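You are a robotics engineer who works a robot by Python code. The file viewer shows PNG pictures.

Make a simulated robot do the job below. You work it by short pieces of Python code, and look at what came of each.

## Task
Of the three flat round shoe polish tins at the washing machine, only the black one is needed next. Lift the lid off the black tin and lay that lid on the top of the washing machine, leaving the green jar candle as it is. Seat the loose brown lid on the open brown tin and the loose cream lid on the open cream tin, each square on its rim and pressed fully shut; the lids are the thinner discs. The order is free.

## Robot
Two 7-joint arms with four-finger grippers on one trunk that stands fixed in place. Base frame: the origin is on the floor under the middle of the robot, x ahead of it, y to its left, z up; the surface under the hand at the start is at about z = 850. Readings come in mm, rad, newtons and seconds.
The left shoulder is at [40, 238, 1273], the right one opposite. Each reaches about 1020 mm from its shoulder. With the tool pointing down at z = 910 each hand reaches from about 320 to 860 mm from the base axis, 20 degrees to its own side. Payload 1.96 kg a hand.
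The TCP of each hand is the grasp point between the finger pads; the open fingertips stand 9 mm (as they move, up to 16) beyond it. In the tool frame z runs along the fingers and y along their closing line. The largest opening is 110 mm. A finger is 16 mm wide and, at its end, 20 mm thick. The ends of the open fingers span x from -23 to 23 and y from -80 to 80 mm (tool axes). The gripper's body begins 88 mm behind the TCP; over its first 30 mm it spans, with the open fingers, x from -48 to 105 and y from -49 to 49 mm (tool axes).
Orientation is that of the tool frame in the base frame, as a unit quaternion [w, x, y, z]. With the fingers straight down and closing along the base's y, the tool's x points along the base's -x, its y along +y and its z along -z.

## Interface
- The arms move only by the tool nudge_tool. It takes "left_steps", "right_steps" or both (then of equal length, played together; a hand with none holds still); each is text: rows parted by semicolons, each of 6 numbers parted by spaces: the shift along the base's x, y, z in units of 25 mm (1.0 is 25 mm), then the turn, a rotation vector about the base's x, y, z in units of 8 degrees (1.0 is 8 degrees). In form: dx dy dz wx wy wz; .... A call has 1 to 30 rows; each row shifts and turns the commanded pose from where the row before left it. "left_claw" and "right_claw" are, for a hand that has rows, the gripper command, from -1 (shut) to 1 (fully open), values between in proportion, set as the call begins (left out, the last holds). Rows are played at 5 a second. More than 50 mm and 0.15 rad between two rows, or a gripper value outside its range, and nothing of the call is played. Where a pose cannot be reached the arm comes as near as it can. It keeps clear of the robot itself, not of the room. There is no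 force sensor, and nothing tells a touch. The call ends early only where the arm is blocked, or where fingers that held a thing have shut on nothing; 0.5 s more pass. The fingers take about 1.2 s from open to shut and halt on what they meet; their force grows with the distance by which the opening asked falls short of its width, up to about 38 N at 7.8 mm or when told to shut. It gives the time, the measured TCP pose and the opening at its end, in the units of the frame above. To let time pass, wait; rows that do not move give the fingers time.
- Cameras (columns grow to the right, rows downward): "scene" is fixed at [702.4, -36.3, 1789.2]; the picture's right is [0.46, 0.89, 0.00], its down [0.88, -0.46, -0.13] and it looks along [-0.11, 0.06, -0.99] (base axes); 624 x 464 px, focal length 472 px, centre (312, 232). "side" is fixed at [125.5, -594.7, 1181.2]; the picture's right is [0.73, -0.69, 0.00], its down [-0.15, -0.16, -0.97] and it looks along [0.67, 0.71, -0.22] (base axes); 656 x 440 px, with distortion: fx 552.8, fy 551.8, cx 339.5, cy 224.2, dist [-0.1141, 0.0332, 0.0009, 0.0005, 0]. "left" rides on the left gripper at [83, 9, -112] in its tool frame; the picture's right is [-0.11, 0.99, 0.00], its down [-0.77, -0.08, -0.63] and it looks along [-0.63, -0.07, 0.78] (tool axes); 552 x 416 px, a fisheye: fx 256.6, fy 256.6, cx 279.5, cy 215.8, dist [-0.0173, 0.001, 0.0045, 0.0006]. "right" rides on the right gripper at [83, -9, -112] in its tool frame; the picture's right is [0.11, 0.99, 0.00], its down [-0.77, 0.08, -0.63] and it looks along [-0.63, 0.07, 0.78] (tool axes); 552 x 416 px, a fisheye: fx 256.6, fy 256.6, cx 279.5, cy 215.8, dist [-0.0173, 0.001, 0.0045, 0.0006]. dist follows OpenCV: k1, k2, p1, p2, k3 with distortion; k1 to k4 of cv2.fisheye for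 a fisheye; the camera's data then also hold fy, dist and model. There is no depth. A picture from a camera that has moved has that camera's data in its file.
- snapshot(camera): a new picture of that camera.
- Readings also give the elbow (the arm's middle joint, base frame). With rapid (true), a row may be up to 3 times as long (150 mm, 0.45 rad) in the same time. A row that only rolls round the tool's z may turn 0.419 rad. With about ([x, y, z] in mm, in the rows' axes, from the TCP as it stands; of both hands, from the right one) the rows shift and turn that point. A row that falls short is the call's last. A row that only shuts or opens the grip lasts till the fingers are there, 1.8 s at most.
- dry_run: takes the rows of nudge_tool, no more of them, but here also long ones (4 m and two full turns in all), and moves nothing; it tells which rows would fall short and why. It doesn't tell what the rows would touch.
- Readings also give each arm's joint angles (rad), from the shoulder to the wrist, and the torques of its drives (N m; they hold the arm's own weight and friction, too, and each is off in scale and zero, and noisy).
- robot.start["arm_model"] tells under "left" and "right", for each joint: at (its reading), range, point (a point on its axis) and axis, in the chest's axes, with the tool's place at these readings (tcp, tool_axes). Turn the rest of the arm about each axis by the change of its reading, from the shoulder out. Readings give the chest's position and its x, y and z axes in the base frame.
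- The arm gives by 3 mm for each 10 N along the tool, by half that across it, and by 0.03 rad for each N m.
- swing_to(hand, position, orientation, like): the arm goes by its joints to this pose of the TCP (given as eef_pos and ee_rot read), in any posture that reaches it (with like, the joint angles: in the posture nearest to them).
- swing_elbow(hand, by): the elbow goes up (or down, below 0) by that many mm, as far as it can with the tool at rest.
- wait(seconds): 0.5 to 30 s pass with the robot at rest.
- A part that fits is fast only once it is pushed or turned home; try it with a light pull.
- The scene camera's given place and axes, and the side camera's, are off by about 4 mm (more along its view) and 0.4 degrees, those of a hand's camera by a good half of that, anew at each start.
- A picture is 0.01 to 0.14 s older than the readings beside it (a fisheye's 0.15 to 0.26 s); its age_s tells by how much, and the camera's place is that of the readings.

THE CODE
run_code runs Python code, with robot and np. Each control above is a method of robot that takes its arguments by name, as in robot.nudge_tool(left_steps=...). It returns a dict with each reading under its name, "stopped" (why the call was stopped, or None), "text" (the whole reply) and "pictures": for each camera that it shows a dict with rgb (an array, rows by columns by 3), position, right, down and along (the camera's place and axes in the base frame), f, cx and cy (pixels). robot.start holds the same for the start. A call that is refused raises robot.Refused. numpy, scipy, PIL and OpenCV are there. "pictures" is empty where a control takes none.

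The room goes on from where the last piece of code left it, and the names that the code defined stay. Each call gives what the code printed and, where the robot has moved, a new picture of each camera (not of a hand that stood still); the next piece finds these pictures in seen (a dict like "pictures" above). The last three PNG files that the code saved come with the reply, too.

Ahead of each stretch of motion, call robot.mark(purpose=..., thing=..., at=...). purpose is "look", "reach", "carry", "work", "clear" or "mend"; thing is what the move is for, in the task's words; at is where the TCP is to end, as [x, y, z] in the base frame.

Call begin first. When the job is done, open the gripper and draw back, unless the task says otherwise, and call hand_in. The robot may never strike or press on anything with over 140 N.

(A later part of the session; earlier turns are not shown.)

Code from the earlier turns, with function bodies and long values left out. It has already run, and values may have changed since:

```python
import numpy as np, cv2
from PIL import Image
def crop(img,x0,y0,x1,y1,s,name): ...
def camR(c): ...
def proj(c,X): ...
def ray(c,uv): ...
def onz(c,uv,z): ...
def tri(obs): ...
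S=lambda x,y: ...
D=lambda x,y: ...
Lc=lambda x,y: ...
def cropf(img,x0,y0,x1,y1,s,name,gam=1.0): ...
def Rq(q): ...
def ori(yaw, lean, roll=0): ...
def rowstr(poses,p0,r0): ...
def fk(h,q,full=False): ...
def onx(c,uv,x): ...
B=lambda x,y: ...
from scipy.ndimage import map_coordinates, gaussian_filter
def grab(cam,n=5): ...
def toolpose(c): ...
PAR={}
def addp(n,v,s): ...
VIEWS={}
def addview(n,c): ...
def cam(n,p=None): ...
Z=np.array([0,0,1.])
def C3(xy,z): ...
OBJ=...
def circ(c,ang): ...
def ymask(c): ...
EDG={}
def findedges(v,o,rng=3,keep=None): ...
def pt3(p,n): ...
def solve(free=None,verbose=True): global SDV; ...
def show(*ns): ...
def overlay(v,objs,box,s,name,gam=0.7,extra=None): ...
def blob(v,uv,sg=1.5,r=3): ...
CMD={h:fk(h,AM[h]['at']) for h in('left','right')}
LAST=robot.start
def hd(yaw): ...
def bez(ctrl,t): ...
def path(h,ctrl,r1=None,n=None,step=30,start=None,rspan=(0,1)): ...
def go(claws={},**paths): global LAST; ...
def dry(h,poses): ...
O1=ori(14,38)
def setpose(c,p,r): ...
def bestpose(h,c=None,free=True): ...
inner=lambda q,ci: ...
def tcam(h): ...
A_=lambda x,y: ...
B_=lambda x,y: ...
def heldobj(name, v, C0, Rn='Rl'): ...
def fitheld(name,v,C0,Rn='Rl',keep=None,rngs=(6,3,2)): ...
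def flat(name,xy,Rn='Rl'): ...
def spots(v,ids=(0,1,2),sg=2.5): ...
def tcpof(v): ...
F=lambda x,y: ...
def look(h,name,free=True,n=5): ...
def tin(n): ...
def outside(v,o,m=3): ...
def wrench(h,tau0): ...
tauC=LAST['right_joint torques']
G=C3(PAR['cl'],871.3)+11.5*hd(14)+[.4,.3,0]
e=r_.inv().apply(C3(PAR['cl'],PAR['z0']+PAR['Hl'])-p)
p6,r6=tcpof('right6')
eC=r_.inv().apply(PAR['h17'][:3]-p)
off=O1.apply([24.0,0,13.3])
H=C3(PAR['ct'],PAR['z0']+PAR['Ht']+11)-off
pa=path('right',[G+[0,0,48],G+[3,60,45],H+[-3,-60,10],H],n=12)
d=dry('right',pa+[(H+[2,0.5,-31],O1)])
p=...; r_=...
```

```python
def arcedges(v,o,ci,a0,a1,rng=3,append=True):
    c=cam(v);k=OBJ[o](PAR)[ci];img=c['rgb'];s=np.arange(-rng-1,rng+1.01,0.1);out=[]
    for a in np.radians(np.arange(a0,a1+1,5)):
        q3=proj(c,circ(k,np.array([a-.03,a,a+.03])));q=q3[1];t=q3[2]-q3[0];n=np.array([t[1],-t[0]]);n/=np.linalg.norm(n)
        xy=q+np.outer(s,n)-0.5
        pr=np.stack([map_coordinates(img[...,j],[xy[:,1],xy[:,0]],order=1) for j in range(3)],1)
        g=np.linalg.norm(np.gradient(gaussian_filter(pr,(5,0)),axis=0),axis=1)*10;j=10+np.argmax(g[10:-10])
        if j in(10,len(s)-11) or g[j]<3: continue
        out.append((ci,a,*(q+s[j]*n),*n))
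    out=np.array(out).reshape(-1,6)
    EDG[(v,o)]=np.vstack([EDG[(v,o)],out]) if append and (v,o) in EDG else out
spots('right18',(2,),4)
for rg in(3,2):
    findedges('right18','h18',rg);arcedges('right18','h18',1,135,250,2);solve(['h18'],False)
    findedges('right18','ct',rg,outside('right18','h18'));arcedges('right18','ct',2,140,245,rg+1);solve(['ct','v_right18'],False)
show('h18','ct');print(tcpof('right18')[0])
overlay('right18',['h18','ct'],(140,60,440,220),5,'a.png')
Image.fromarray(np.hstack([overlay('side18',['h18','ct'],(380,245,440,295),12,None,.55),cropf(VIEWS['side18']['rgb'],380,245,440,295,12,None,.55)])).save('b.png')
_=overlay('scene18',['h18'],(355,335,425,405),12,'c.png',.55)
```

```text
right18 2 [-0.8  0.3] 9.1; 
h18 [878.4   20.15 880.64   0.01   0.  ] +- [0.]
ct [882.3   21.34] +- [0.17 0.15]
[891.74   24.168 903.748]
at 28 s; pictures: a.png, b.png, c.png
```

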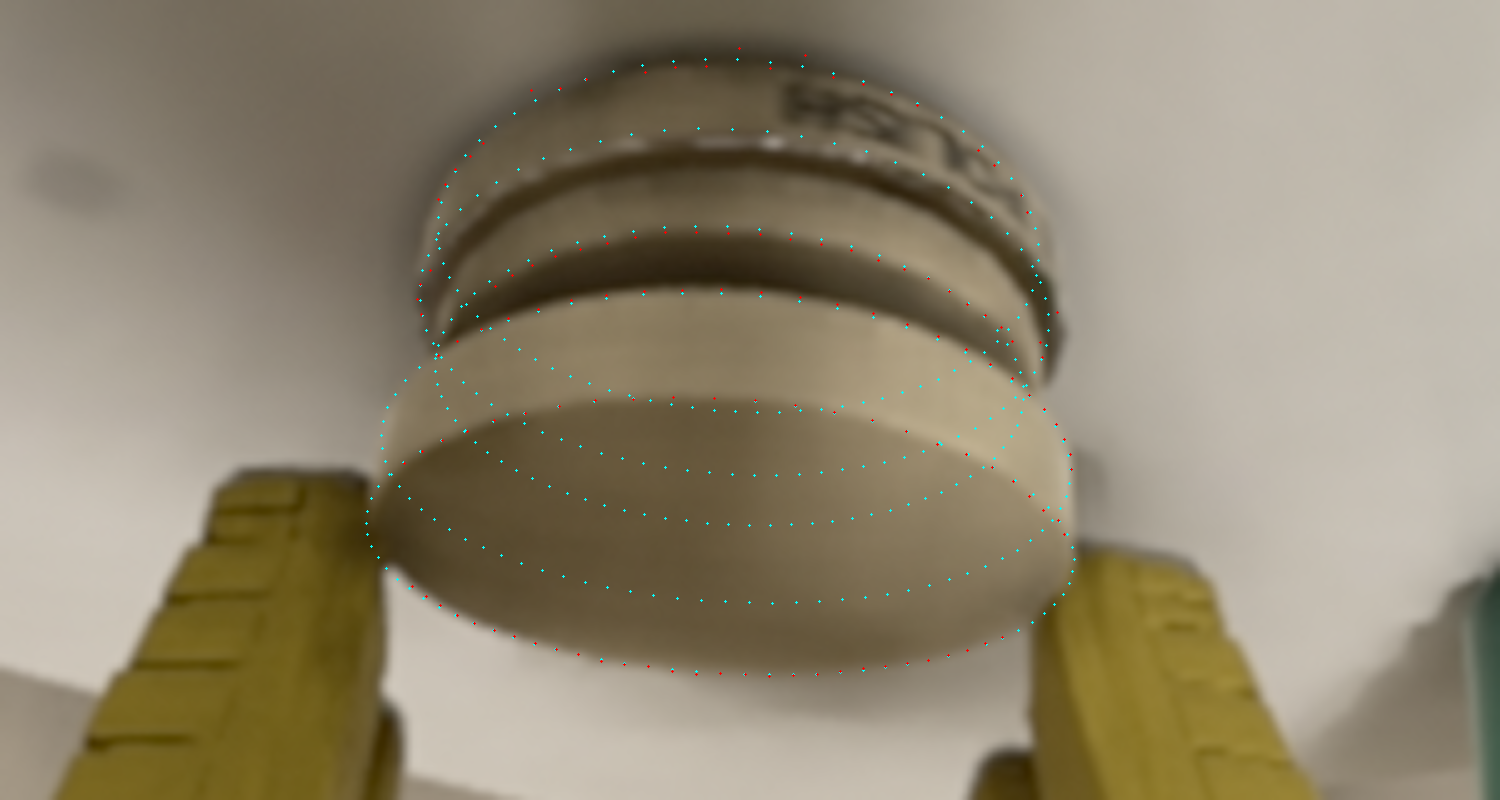

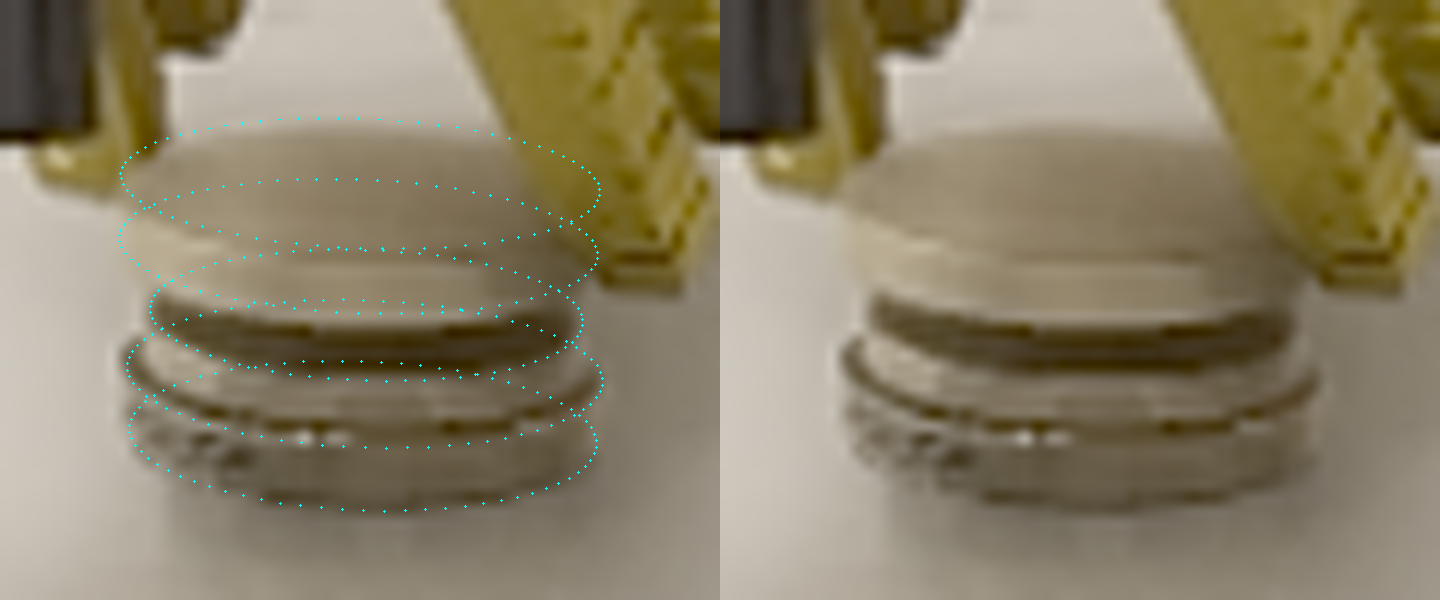

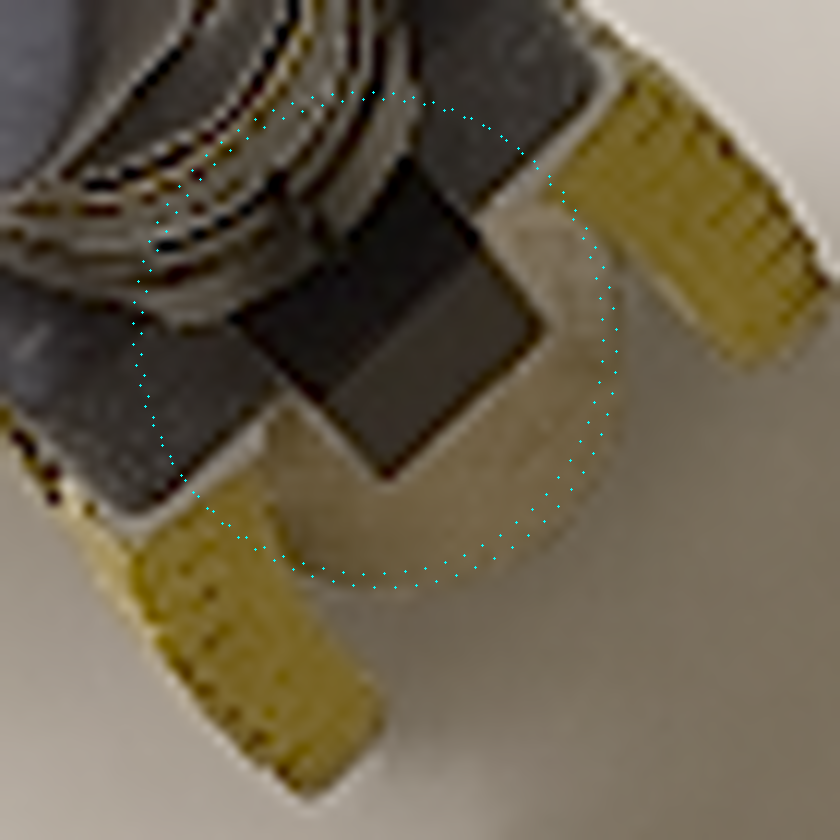

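```python
addp('sc',1.015,0.03);addp('hc',1.015,0.05)
def lidc(C,n,p): return [(C,p['Rl'][0]*p['sc'][0],n),(C+n*p['Hl'][0]*p['hc'][0],p['Rl'][0]*p['sc'][0],n)]
def nrm(x): n=np.array([x[3],x[4],1]);return n/np.linalg.norm(n)
OBJ['cl']=lambda p:lidc(C3(p['cl'],p['z0']),Z,p)
for nme in('h17','h18'): OBJ[nme]=(lambda nme:lambda p:lidc(p[nme][:3],nrm(p[nme]),p))(nme)
OBJ['ct']=lambda p:[(C3(p['ct'],p['z0']),p['Rb'][0]*p['sc'][0],Z),(C3(p['ct'],p['z0']+p['Hb']*p['hc']),p['Rbd'][0]*p['sc'][0],Z),(C3(p['ct'],p['z0']+p['Ht']*p['hc']),p['Rn'][0]*p['sc'][0],Z)]
for key in [('right5','bl2'),('right5','cl'),('right3','cl'),('right3','bl3'),('right3','bt')]: EDG.pop(key,None)
solve(['h18','h17'],False)
for it in range(2):
    findedges('right18','h18',2);arcedges('right18','h18',1,135,250,2)
    findedges('right18','ct',2,outside('right18','h18'));arcedges('right18','ct',2,140,245,2)
    arcedges('scene18','h18',1,-35,65,2,False);arcedges('side18','h18',1,30,110,2,False);arcedges('side18','h18',0,170,270,2)
    findedges('scene0','cl',2);findedges('scene0','ct',1.5)
    solve(verbose=it==1)
show('h18','ct','sc','hc','Rl','z0','cl','c_right','c_scene');p,r_=tcpof('right18');print(p,r_.inv().apply(PAR['h18'][:3]-p))
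overlay('right18',['h18','ct'],(140,60,440,220),5,'a.png')
Image.fromarray(np.hstack([overlay('scene18',['h18'],(355,335,425,405),10,None,.55),overlay('scene0',['ct'],(355,335,425,405),10,None,.55)])).save('b.png')
```

```text
scene0 bl 74 -0.09 0.12 | scene0 cl 74 -0.00 0.27 | scene0 k 67 -0.09 0.20 | side0 bl 74 -0.03 0.07 | side0 cl 60 -0.14 0.17 | side0 bt 76 -0.01 0.10 | side0 ct 75 0.01 0.14 | side0 k 69 -0.04 0.22 | left0 ct 72 0.21 0.21 | left0 k 64 -0.05 0.14 | right0 bl 74 0.31 0.31 | right0 cl 44 -0.14 0.16 | right0 bt 76 0.25 0.27 | right1 bl 74 0.04 0.09 | right1 cl 58 -0.04 0.18 | right1 ct 50 -0.04 0.16 | right1 bt 16 0.03 0.10 | right1 k 34 0.50 0.75 | right2 bl 74 -0.06 0.11 | right2 cl 48 -0.00 0.17 | right4 bl2 76 -0.01 0.09 | right4 cl 62 -0.04 0.13 | right2 bt 6 -0.01 0.16 | right4 bt 10 -0.16 0.18 | right6 bl2 74 0.00 0.13 | right6 cl 52 -0.02 0.13 | right7 cl 63 0.09 0.18 | right7 h7 62 -0.00 0.10 | right8 cl 74 0.22 0.23 | right8 h8 59 0.00 0.09 | right9 cl 56 -0.00 0.16 | right9 h9 60 -0.01 0.15 | right9 bt 35 -0.09 0.34 | right9 ct 41 -0.35 0.47 | right9 k 25 0.16 0.35 | right10 cl 51 0.03 0.18 | right10 ct 41 -0.09 0.13 | right10 h10 58 -0.00 0.18 | right11 cl 44 0.02 0.11 | right11 ct 42 -0.01 0.10 | right15 cl 58 -0.03 0.22 | right16 cl 66 0.06 0.14 | right16 ct 59 -0.31 0.32 | right17 h17 54 0.00 0.12 | right18 h18 82 -0.08 0.17 | right18 ct 49 0.16 0.57 | scene18 h18 21 0.86 0.86 | side18 h18 38 0.00 0.15 | scene0 ct 62 0.42 0.47 | 
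h18 [881.37  20.99 878.78   0.     0.  ] +- [1.44 1.43 1.22 0.   0.  ]
ct [882.57  21.15] +- [1.4  1.42]
sc [0.99] +- [0.]
hc [1.05] +- [0.01]
Rl [36.49] +- [0.1]
z0 [849.26] +- [1.21]
cl [ 869.58 -197.  ] +- [1.39 1.43]
c_right [-0.462  0.012 -1.095 -0.003 -0.002 -0.   ] +- [1.28 1.14 1.37 0.   0.   0.  ]
c_scene [-1.045  0.836  8.893 -0.001 -0.003  0.003] +- [2.5  2.48 2.16 0.   0.   0.  ]
[892.208  24.021 902.842] [23.677 -0.322 12.044]
at 28 s; pictures: a.png, b.png
```

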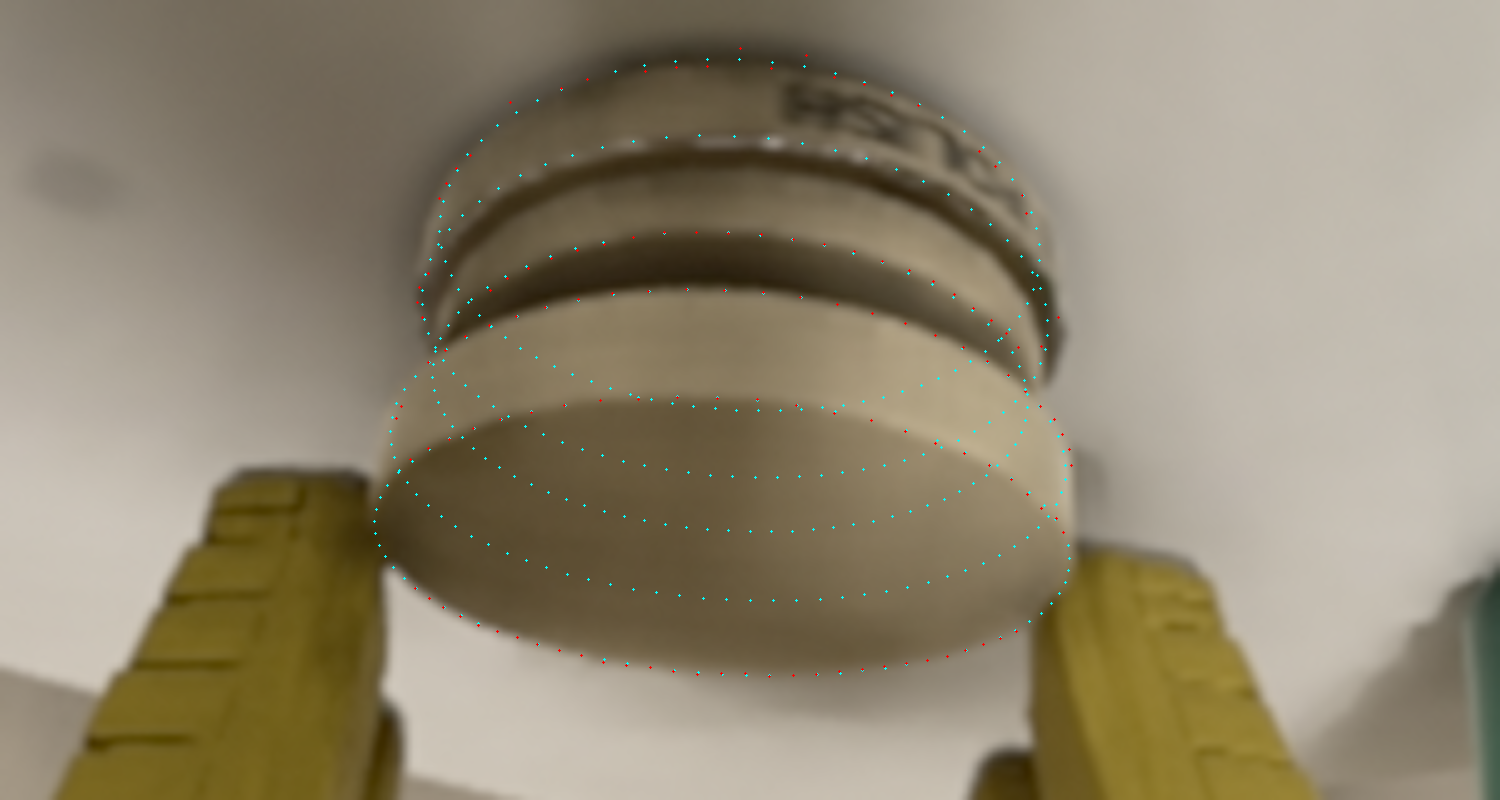

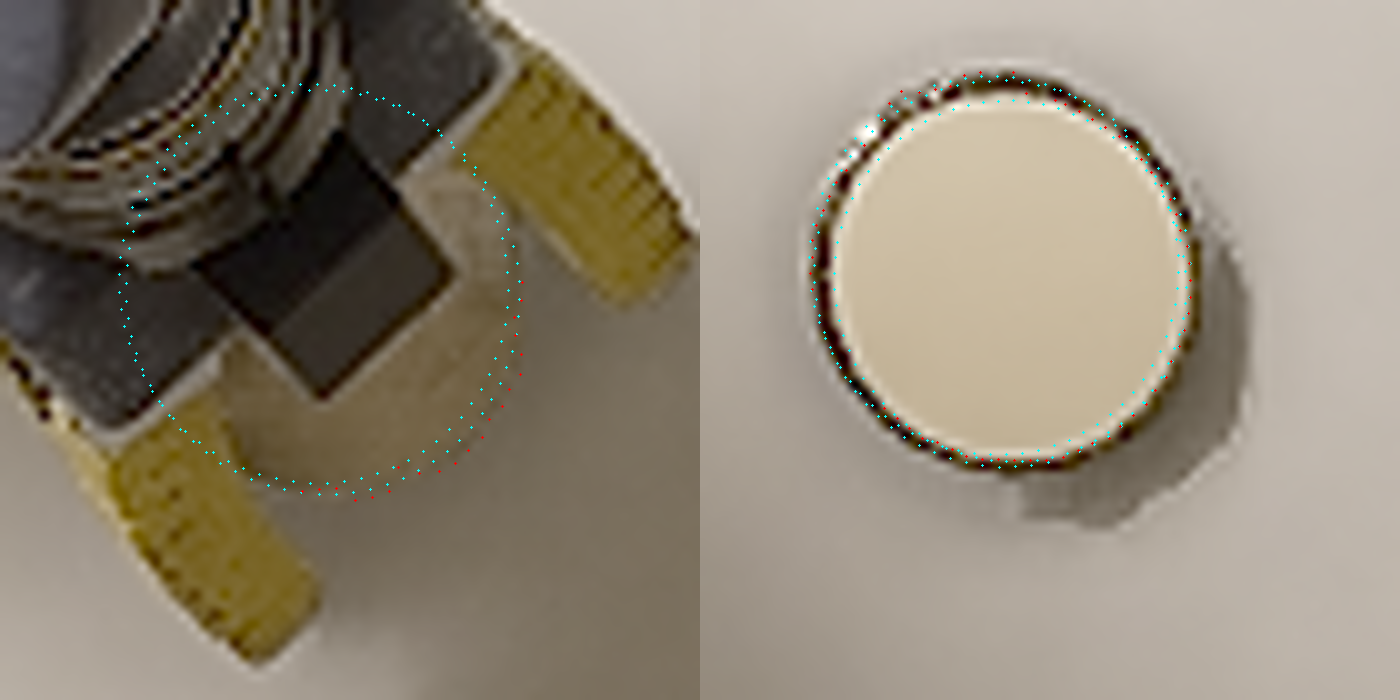

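```python
tauD=LAST['right_joint torques']
S0=CMD['right'][0]+[0.8,0.5,-20]
robot.mark(purpose='carry',thing='loose cream lid',at=S0.round(1).tolist())
r=go(right=path('right',[S0+[0,0,16],S0+[0,0,12],S0],n=5))
print(wrench('right',tauD))
look('right','right19',False);addview('side19',grab('side'))
cropf(VIEWS['right19']['rgb'],170,85,400,205,6,'a.png',.55);_=cropf(VIEWS['side19']['rgb'],375,245,450,300,14,'b.png',.55)
```

```text
right cmd [892.7  24.4 884.7] is [892.3, 25.0, 887.6] fk [893.6  25.2 886.5] rot err [ 0.13 -0.1   0.13] gap 71.7
  q [1.342, -0.105, -1.826, 0.456, -1.993, 0.759, -2.808] tau [30.63, -3.35, 4.6, -0.19, 0.16, -0.09, -0.06] elbow [464.9, -160.7, 1161.9]
t 28.9 stopped None
[-2.2 -2.   8.6]
at 29 s; pictures: scene, right, side, a.png, b.png
```

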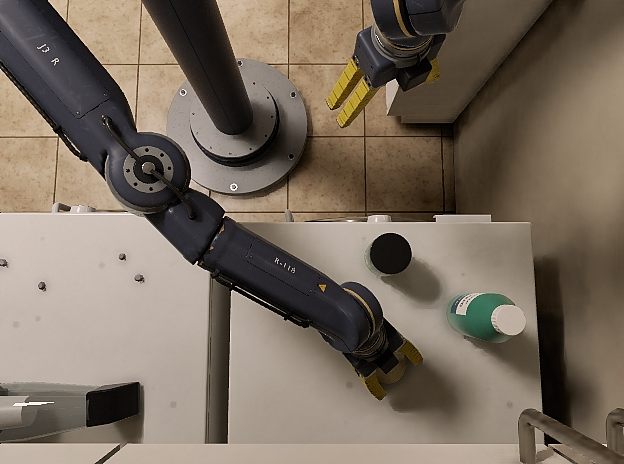

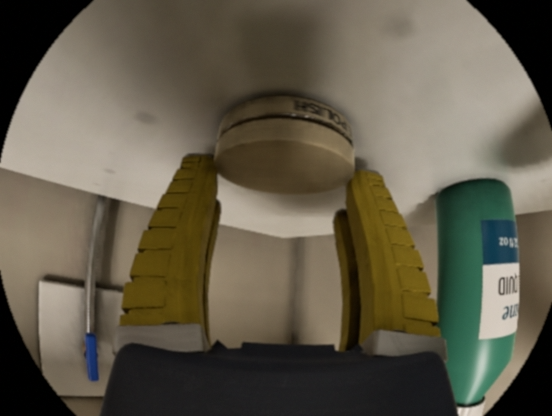

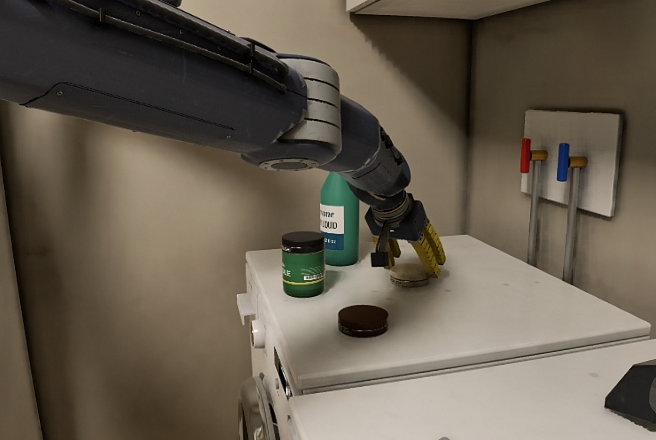

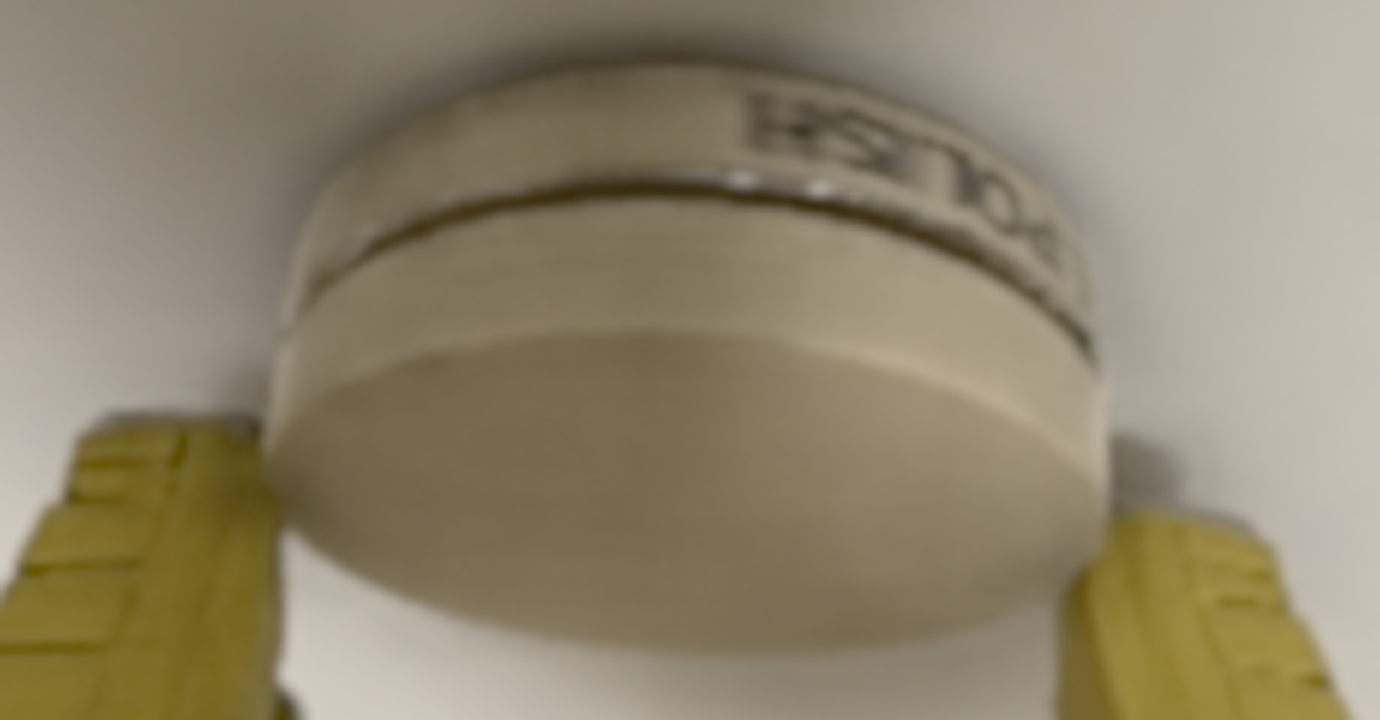

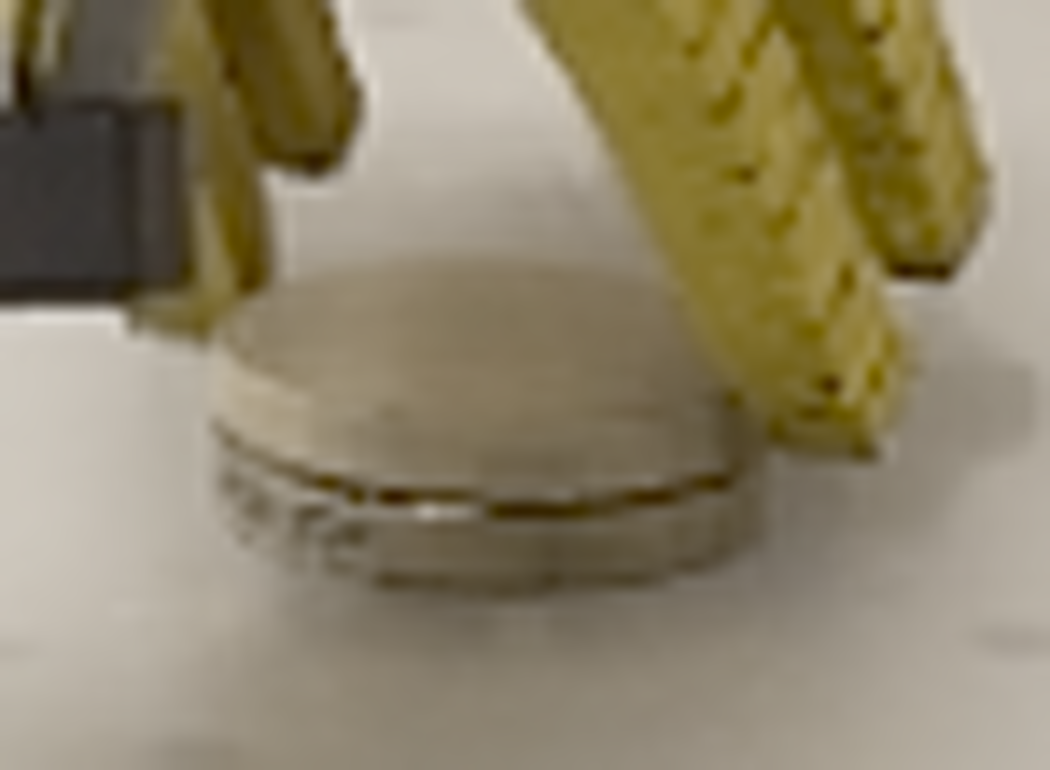

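```python
S1=S0+[0.3,0,-10]
robot.mark(purpose='work',thing='cream lid on the cream tin',at=S1.round(1).tolist())
r=go(right=path('right',[S1],n=3)+[(S1,O1)])
print(wrench('right',tauD))
look('right','right20',False);addview('side20',grab('side'))
Image.fromarray(np.vstack([cropf(VIEWS[v]['rgb'],170,85,400,200,6,None,.55) for v in('right19','right20')])).save('a.png')
Image.fromarray(np.hstack([cropf(VIEWS[v]['rgb'],375,245,450,300,10,None,.55) for v in('side19','side20')])).save('b.png')
```

```text
right cmd [893.   24.4 874.7] is [894.0, 24.2, 885.1] fk [894.5  24.4 884.1] rot err [ 0.02 -0.11  0.1 ] gap 72.7
  q [1.335, -0.115, -1.819, 0.429, -1.983, 0.756, -2.833] tau [20.28, -4.07, 2.36, 0.77, 0.61, 0.95, -0.05] elbow [461.4, -155.4, 1163.2]
t 29.8 stopped None
[-6.2 -4.6 22.7]
at 30 s; pictures: scene, side, a.png, b.png
```

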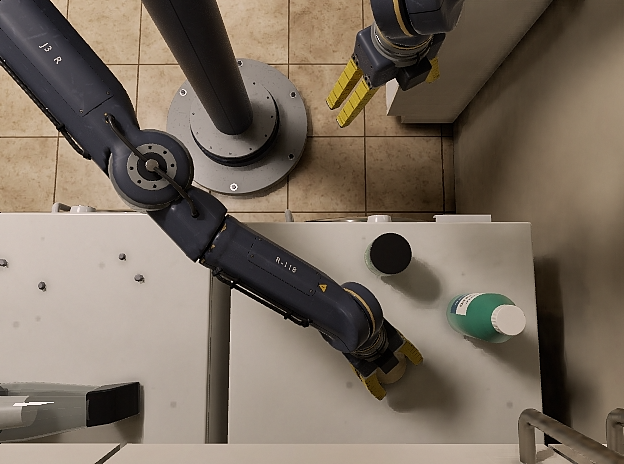

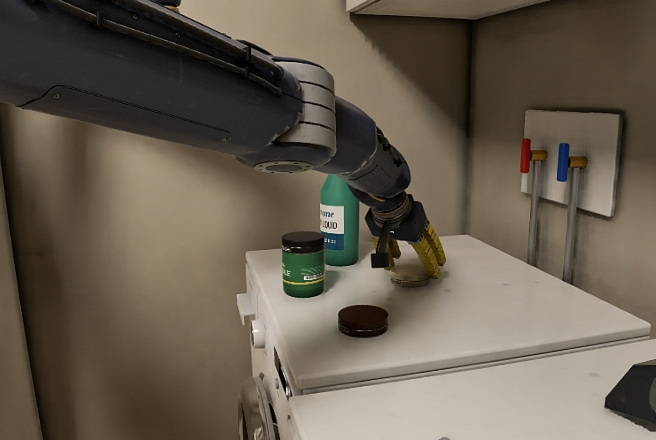

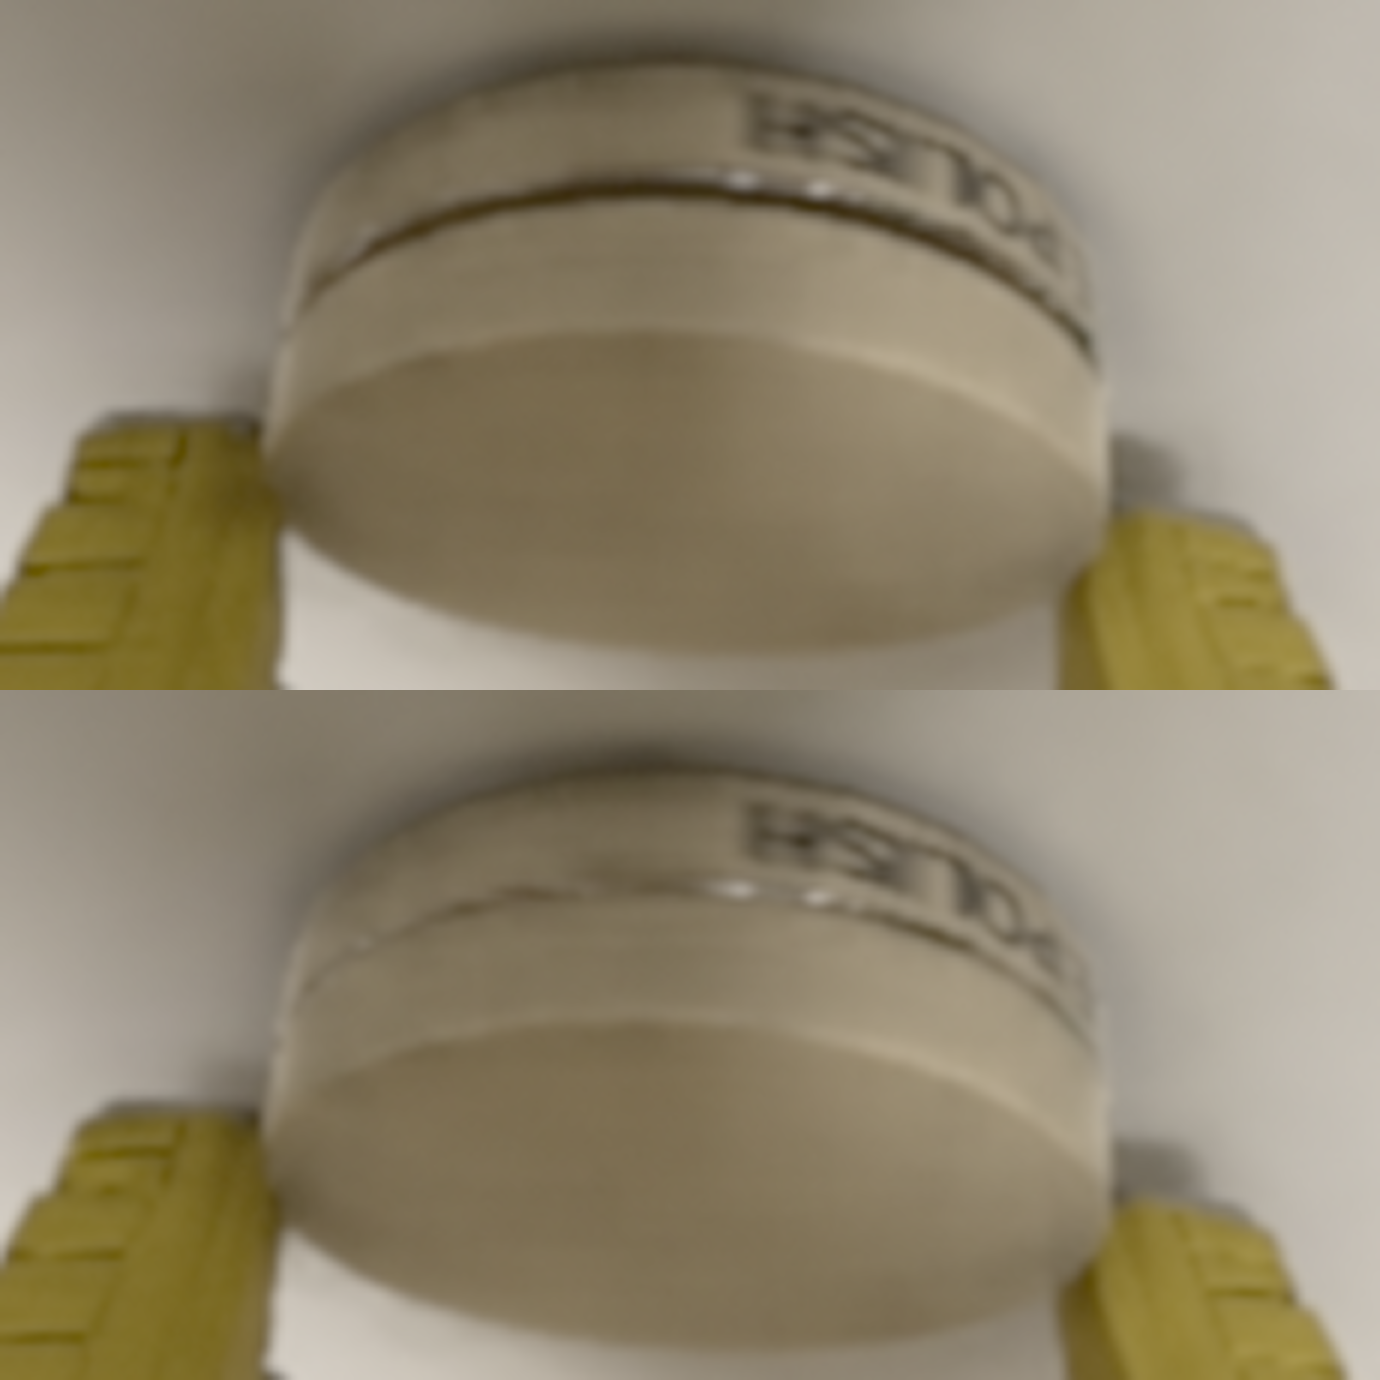

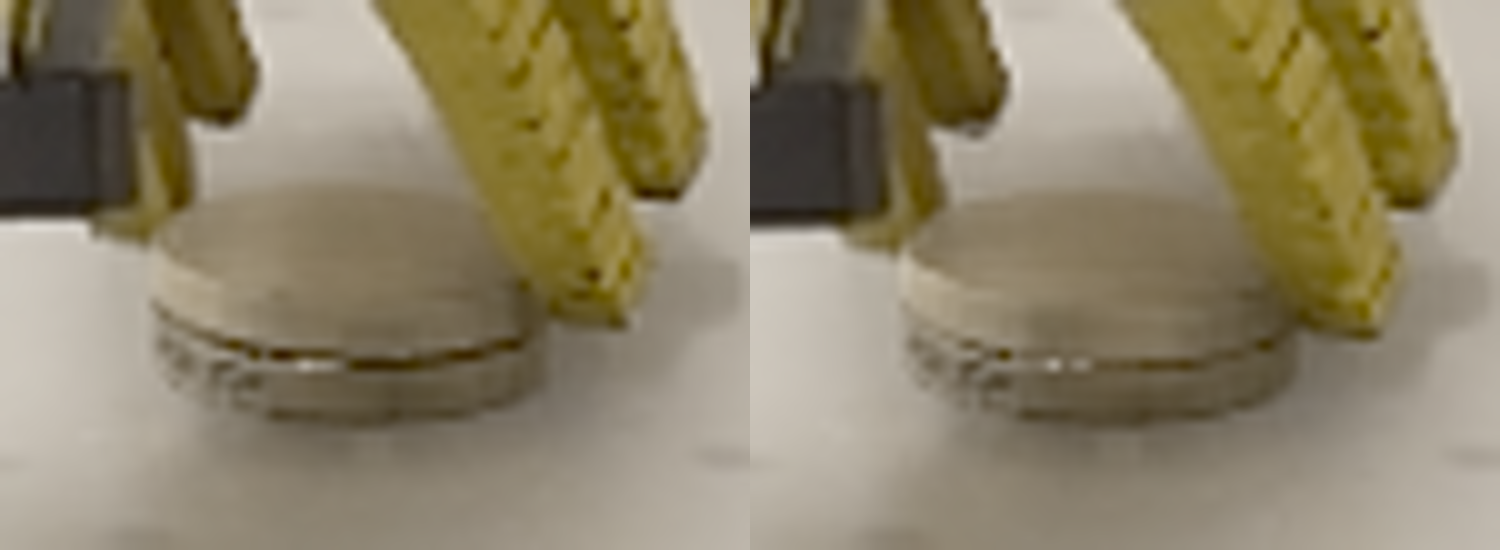

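```python
S3=np.array([893.3,24.5,890.5])
robot.mark(purpose='work',thing='cream lid on the cream tin',at=S3.tolist())
r=go(right=path('right',[S3],n=4))
print(wrench('right',tauD))
look('right','right21');addview('side21',grab('side'))
Image.fromarray(np.vstack([cropf(VIEWS[v]['rgb'],170,85,400,200,6,None,.55) for v in('right20','right21')])).save('a.png')
Image.fromarray(np.hstack([cropf(VIEWS[v]['rgb'],375,245,450,300,10,None,.55) for v in('side20','side21')])).save('b.png')
```

```text
right cmd [893.3  24.5 890.5] is [893.9, 23.9, 890.1] fk [893.4  25.1 890.5] rot err [ 0.09 -0.1  -0.12] gap 71.8
  q [1.351, -0.098, -1.834, 0.476, -2.0, 0.766, -2.793] tau [36.94, -2.66, 5.66, -0.69, -0.1, -0.66, -0.02] elbow [464.0, -161.4, 1169.6]
t 30.9 stopped None
[ 1.4  0.2 -0.4]
at 31 s; pictures: scene, right, side, a.png, b.png
```

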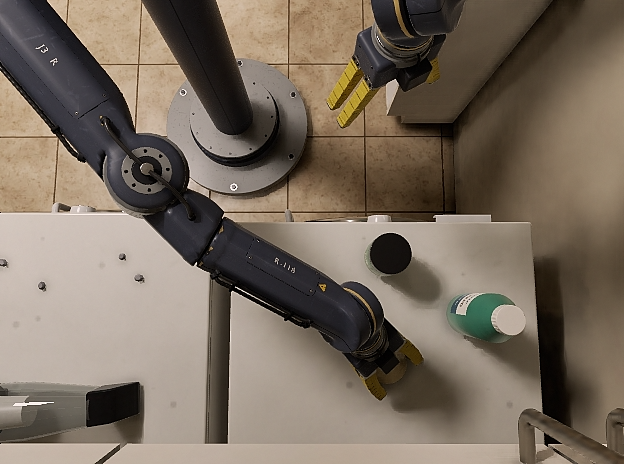

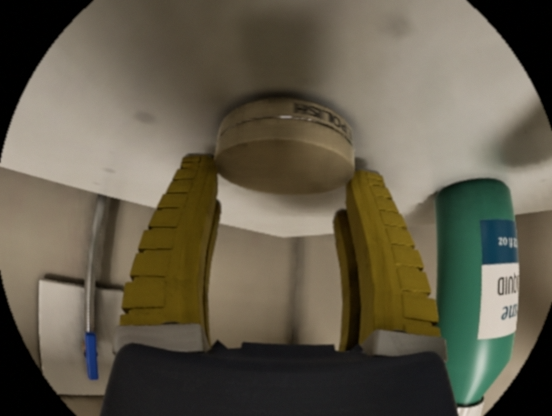

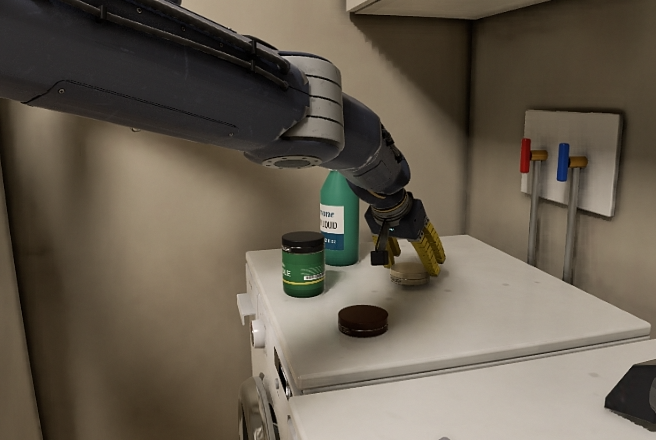

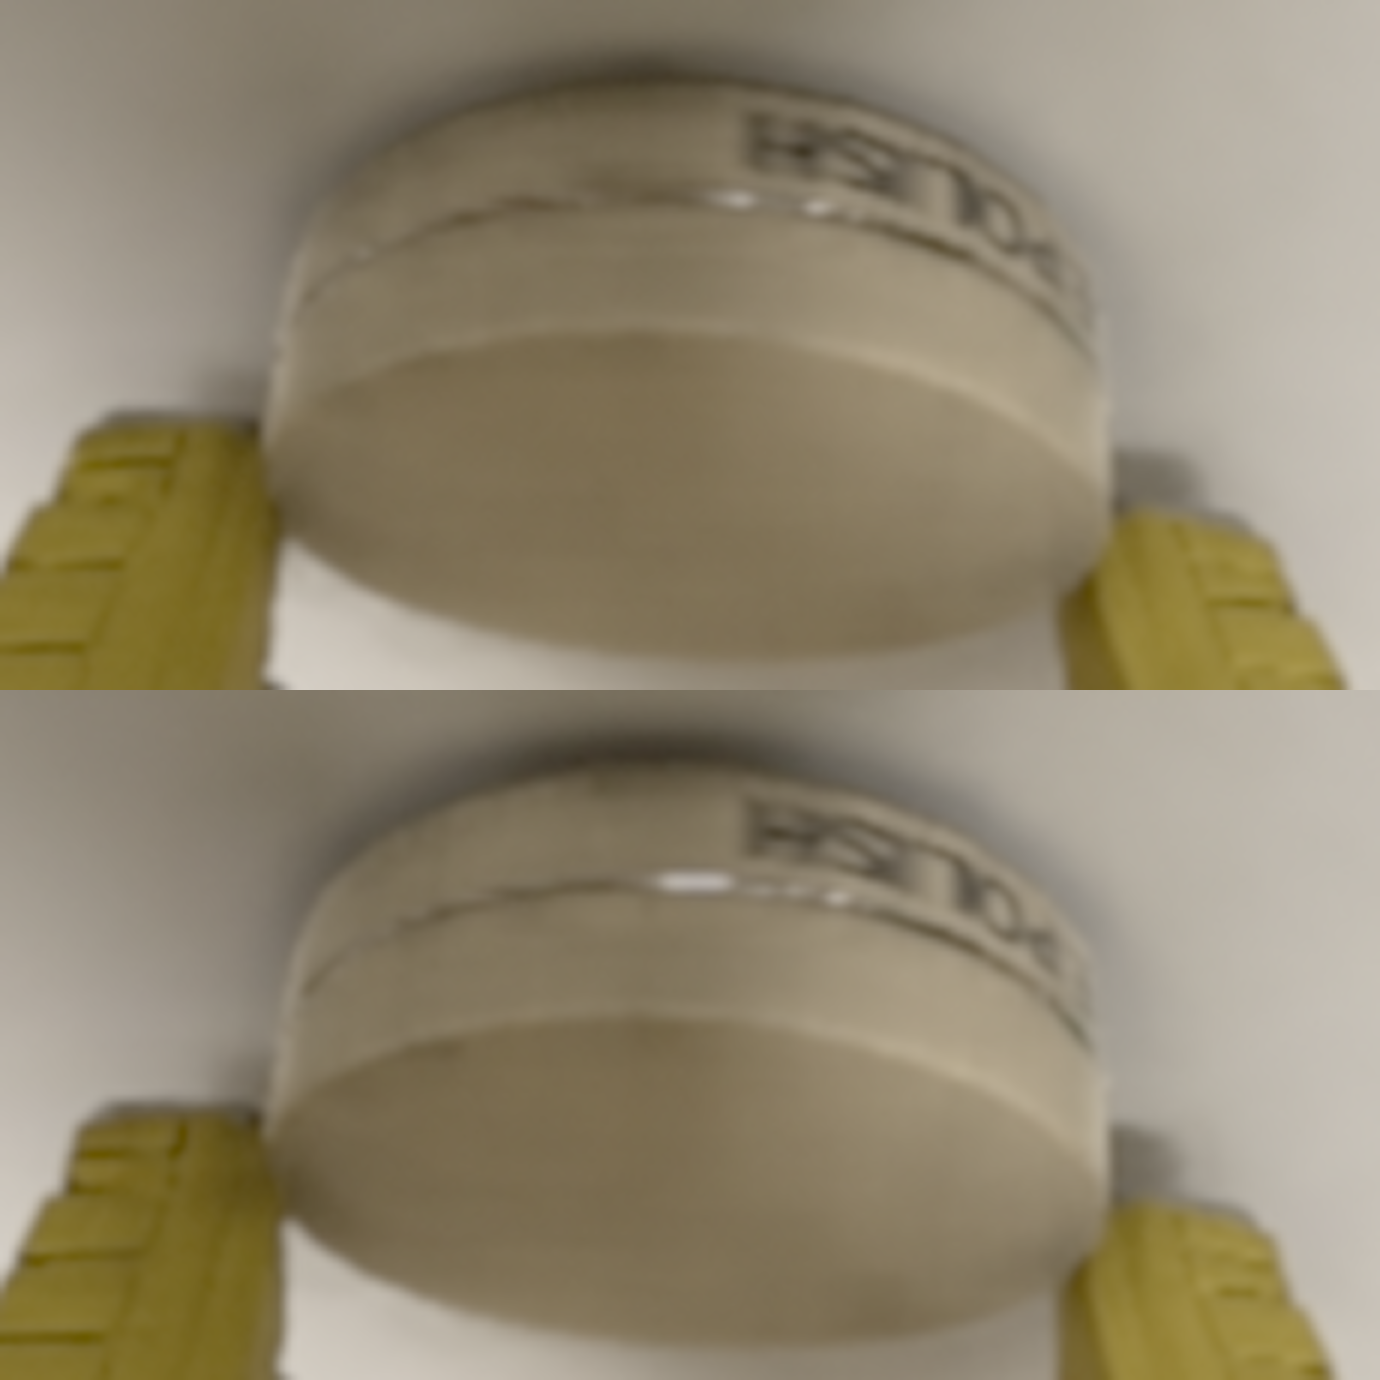

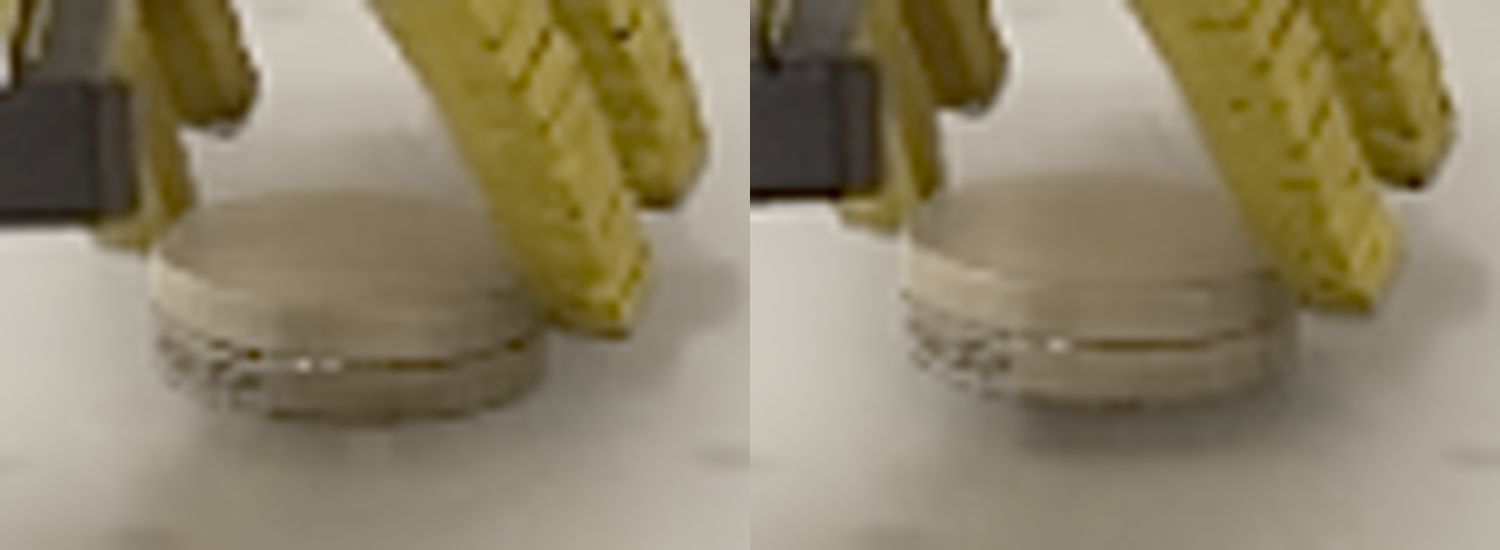

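```python
S4=np.array([893.3,24.5,884.7])
robot.mark(purpose='carry',thing='closed cream tin',at=S4.tolist())
r=go(right=path('right',[S4],n=3));print(wrench('right',tauD))
robot.mark(purpose='clear',thing='closed cream tin',at=(S4+[-25,-6,35]).tolist())
r=go({'right':90},right=[(S4,O1)])
look('right','right22')
# profile of the candle and the black tin from the earlier hand pictures
def profile(v,cxy,zs,side):
    c=cam(v);d=C3(cxy,0)-c['position'];d[2]=0;L=np.linalg.norm(d);d/=L;t=np.array([-d[1],d[0],0])*side;a=np.arcsin(36.5/L);n=t*np.cos(a)-d*np.sin(a)
    rs=np.arange(28,44,.1)
    X=np.array([[C3(cxy,z)+n*r for r in rs] for z in zs]);uv=proj(c,X.reshape(-1,3))-.5
    return np.stack([map_coordinates(c['rgb'][...,k],[uv[:,1],uv[:,0]],order=3) for k in range(3)],1).reshape(len(zs),len(rs),3),n
zs=np.arange(956,845,-.1);ims=[]
for v,s in(('right9',1),('right14',1),('right1',-1),('right4',-1),('side0',1),('side0',-1),('left0',1),('left0',-1)):
    im,n=profile(v,PAR['k'],zs,s);im=255*(np.clip(im,0,255)/255)**.6;im[::10,85]=(255,0,0);im[60::100,:15]=(0,0,255);ims.append(im);print(v,s,np.degrees(np.arctan2(n[1],n[0])).round())
Image.fromarray(np.hstack(ims).astype(np.uint8)).save('a.png');show('k','can','Hk','z0','Rk','Rc')
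```

```text
right cmd [893.3  24.5 884.7] is [893.0, 23.6, 886.1] fk [893.2  23.4 886.1] rot err [ 0.06 -0.1  -0.01] gap 71.8
  q [1.344, -0.099, -1.833, 0.468, -1.998, 0.759, -2.796] tau [34.57, -1.91, 4.9, -0.67, 0.0, -0.26, -0.11] elbow [464.6, -161.0, 1164.6]
t 31.8 stopped None
[2.  1.  2.2]
right cmd [893.3  24.5 884.7] is [893.7, 23.4, 884.8] fk [893.1  23.7 885. ] rot err [ 0.16 -0.09  0.03] gap 90.3
  q [1.342, -0.101, -1.833, 0.464, -1.997, 0.757, -2.798] tau [36.75, -3.4, 5.09, -0.71, -0.22, -0.69, 0.04] elbow [464.6, -161.0, 1164.6]
t 32.6 stopped None
right9 1 152.0
right14 1 152.0
right1 -1 -17.0
right4 -1 -15.0
side0 1 143.0
side0 -1 -41.0
left0 1 82.0
left0 -1 -112.0
k [706.35 114.99] +- [1.27 1.31]
can [708.25 116.36] +- [1.32 1.46]
Hk [99.41] +- [0.36]
z0 [849.26] +- [1.21]
Rk [36.46] +- [0.28]
Rc [35.43] +- [0.39]
at 33 s; pictures: scene, right, side, a.png
```

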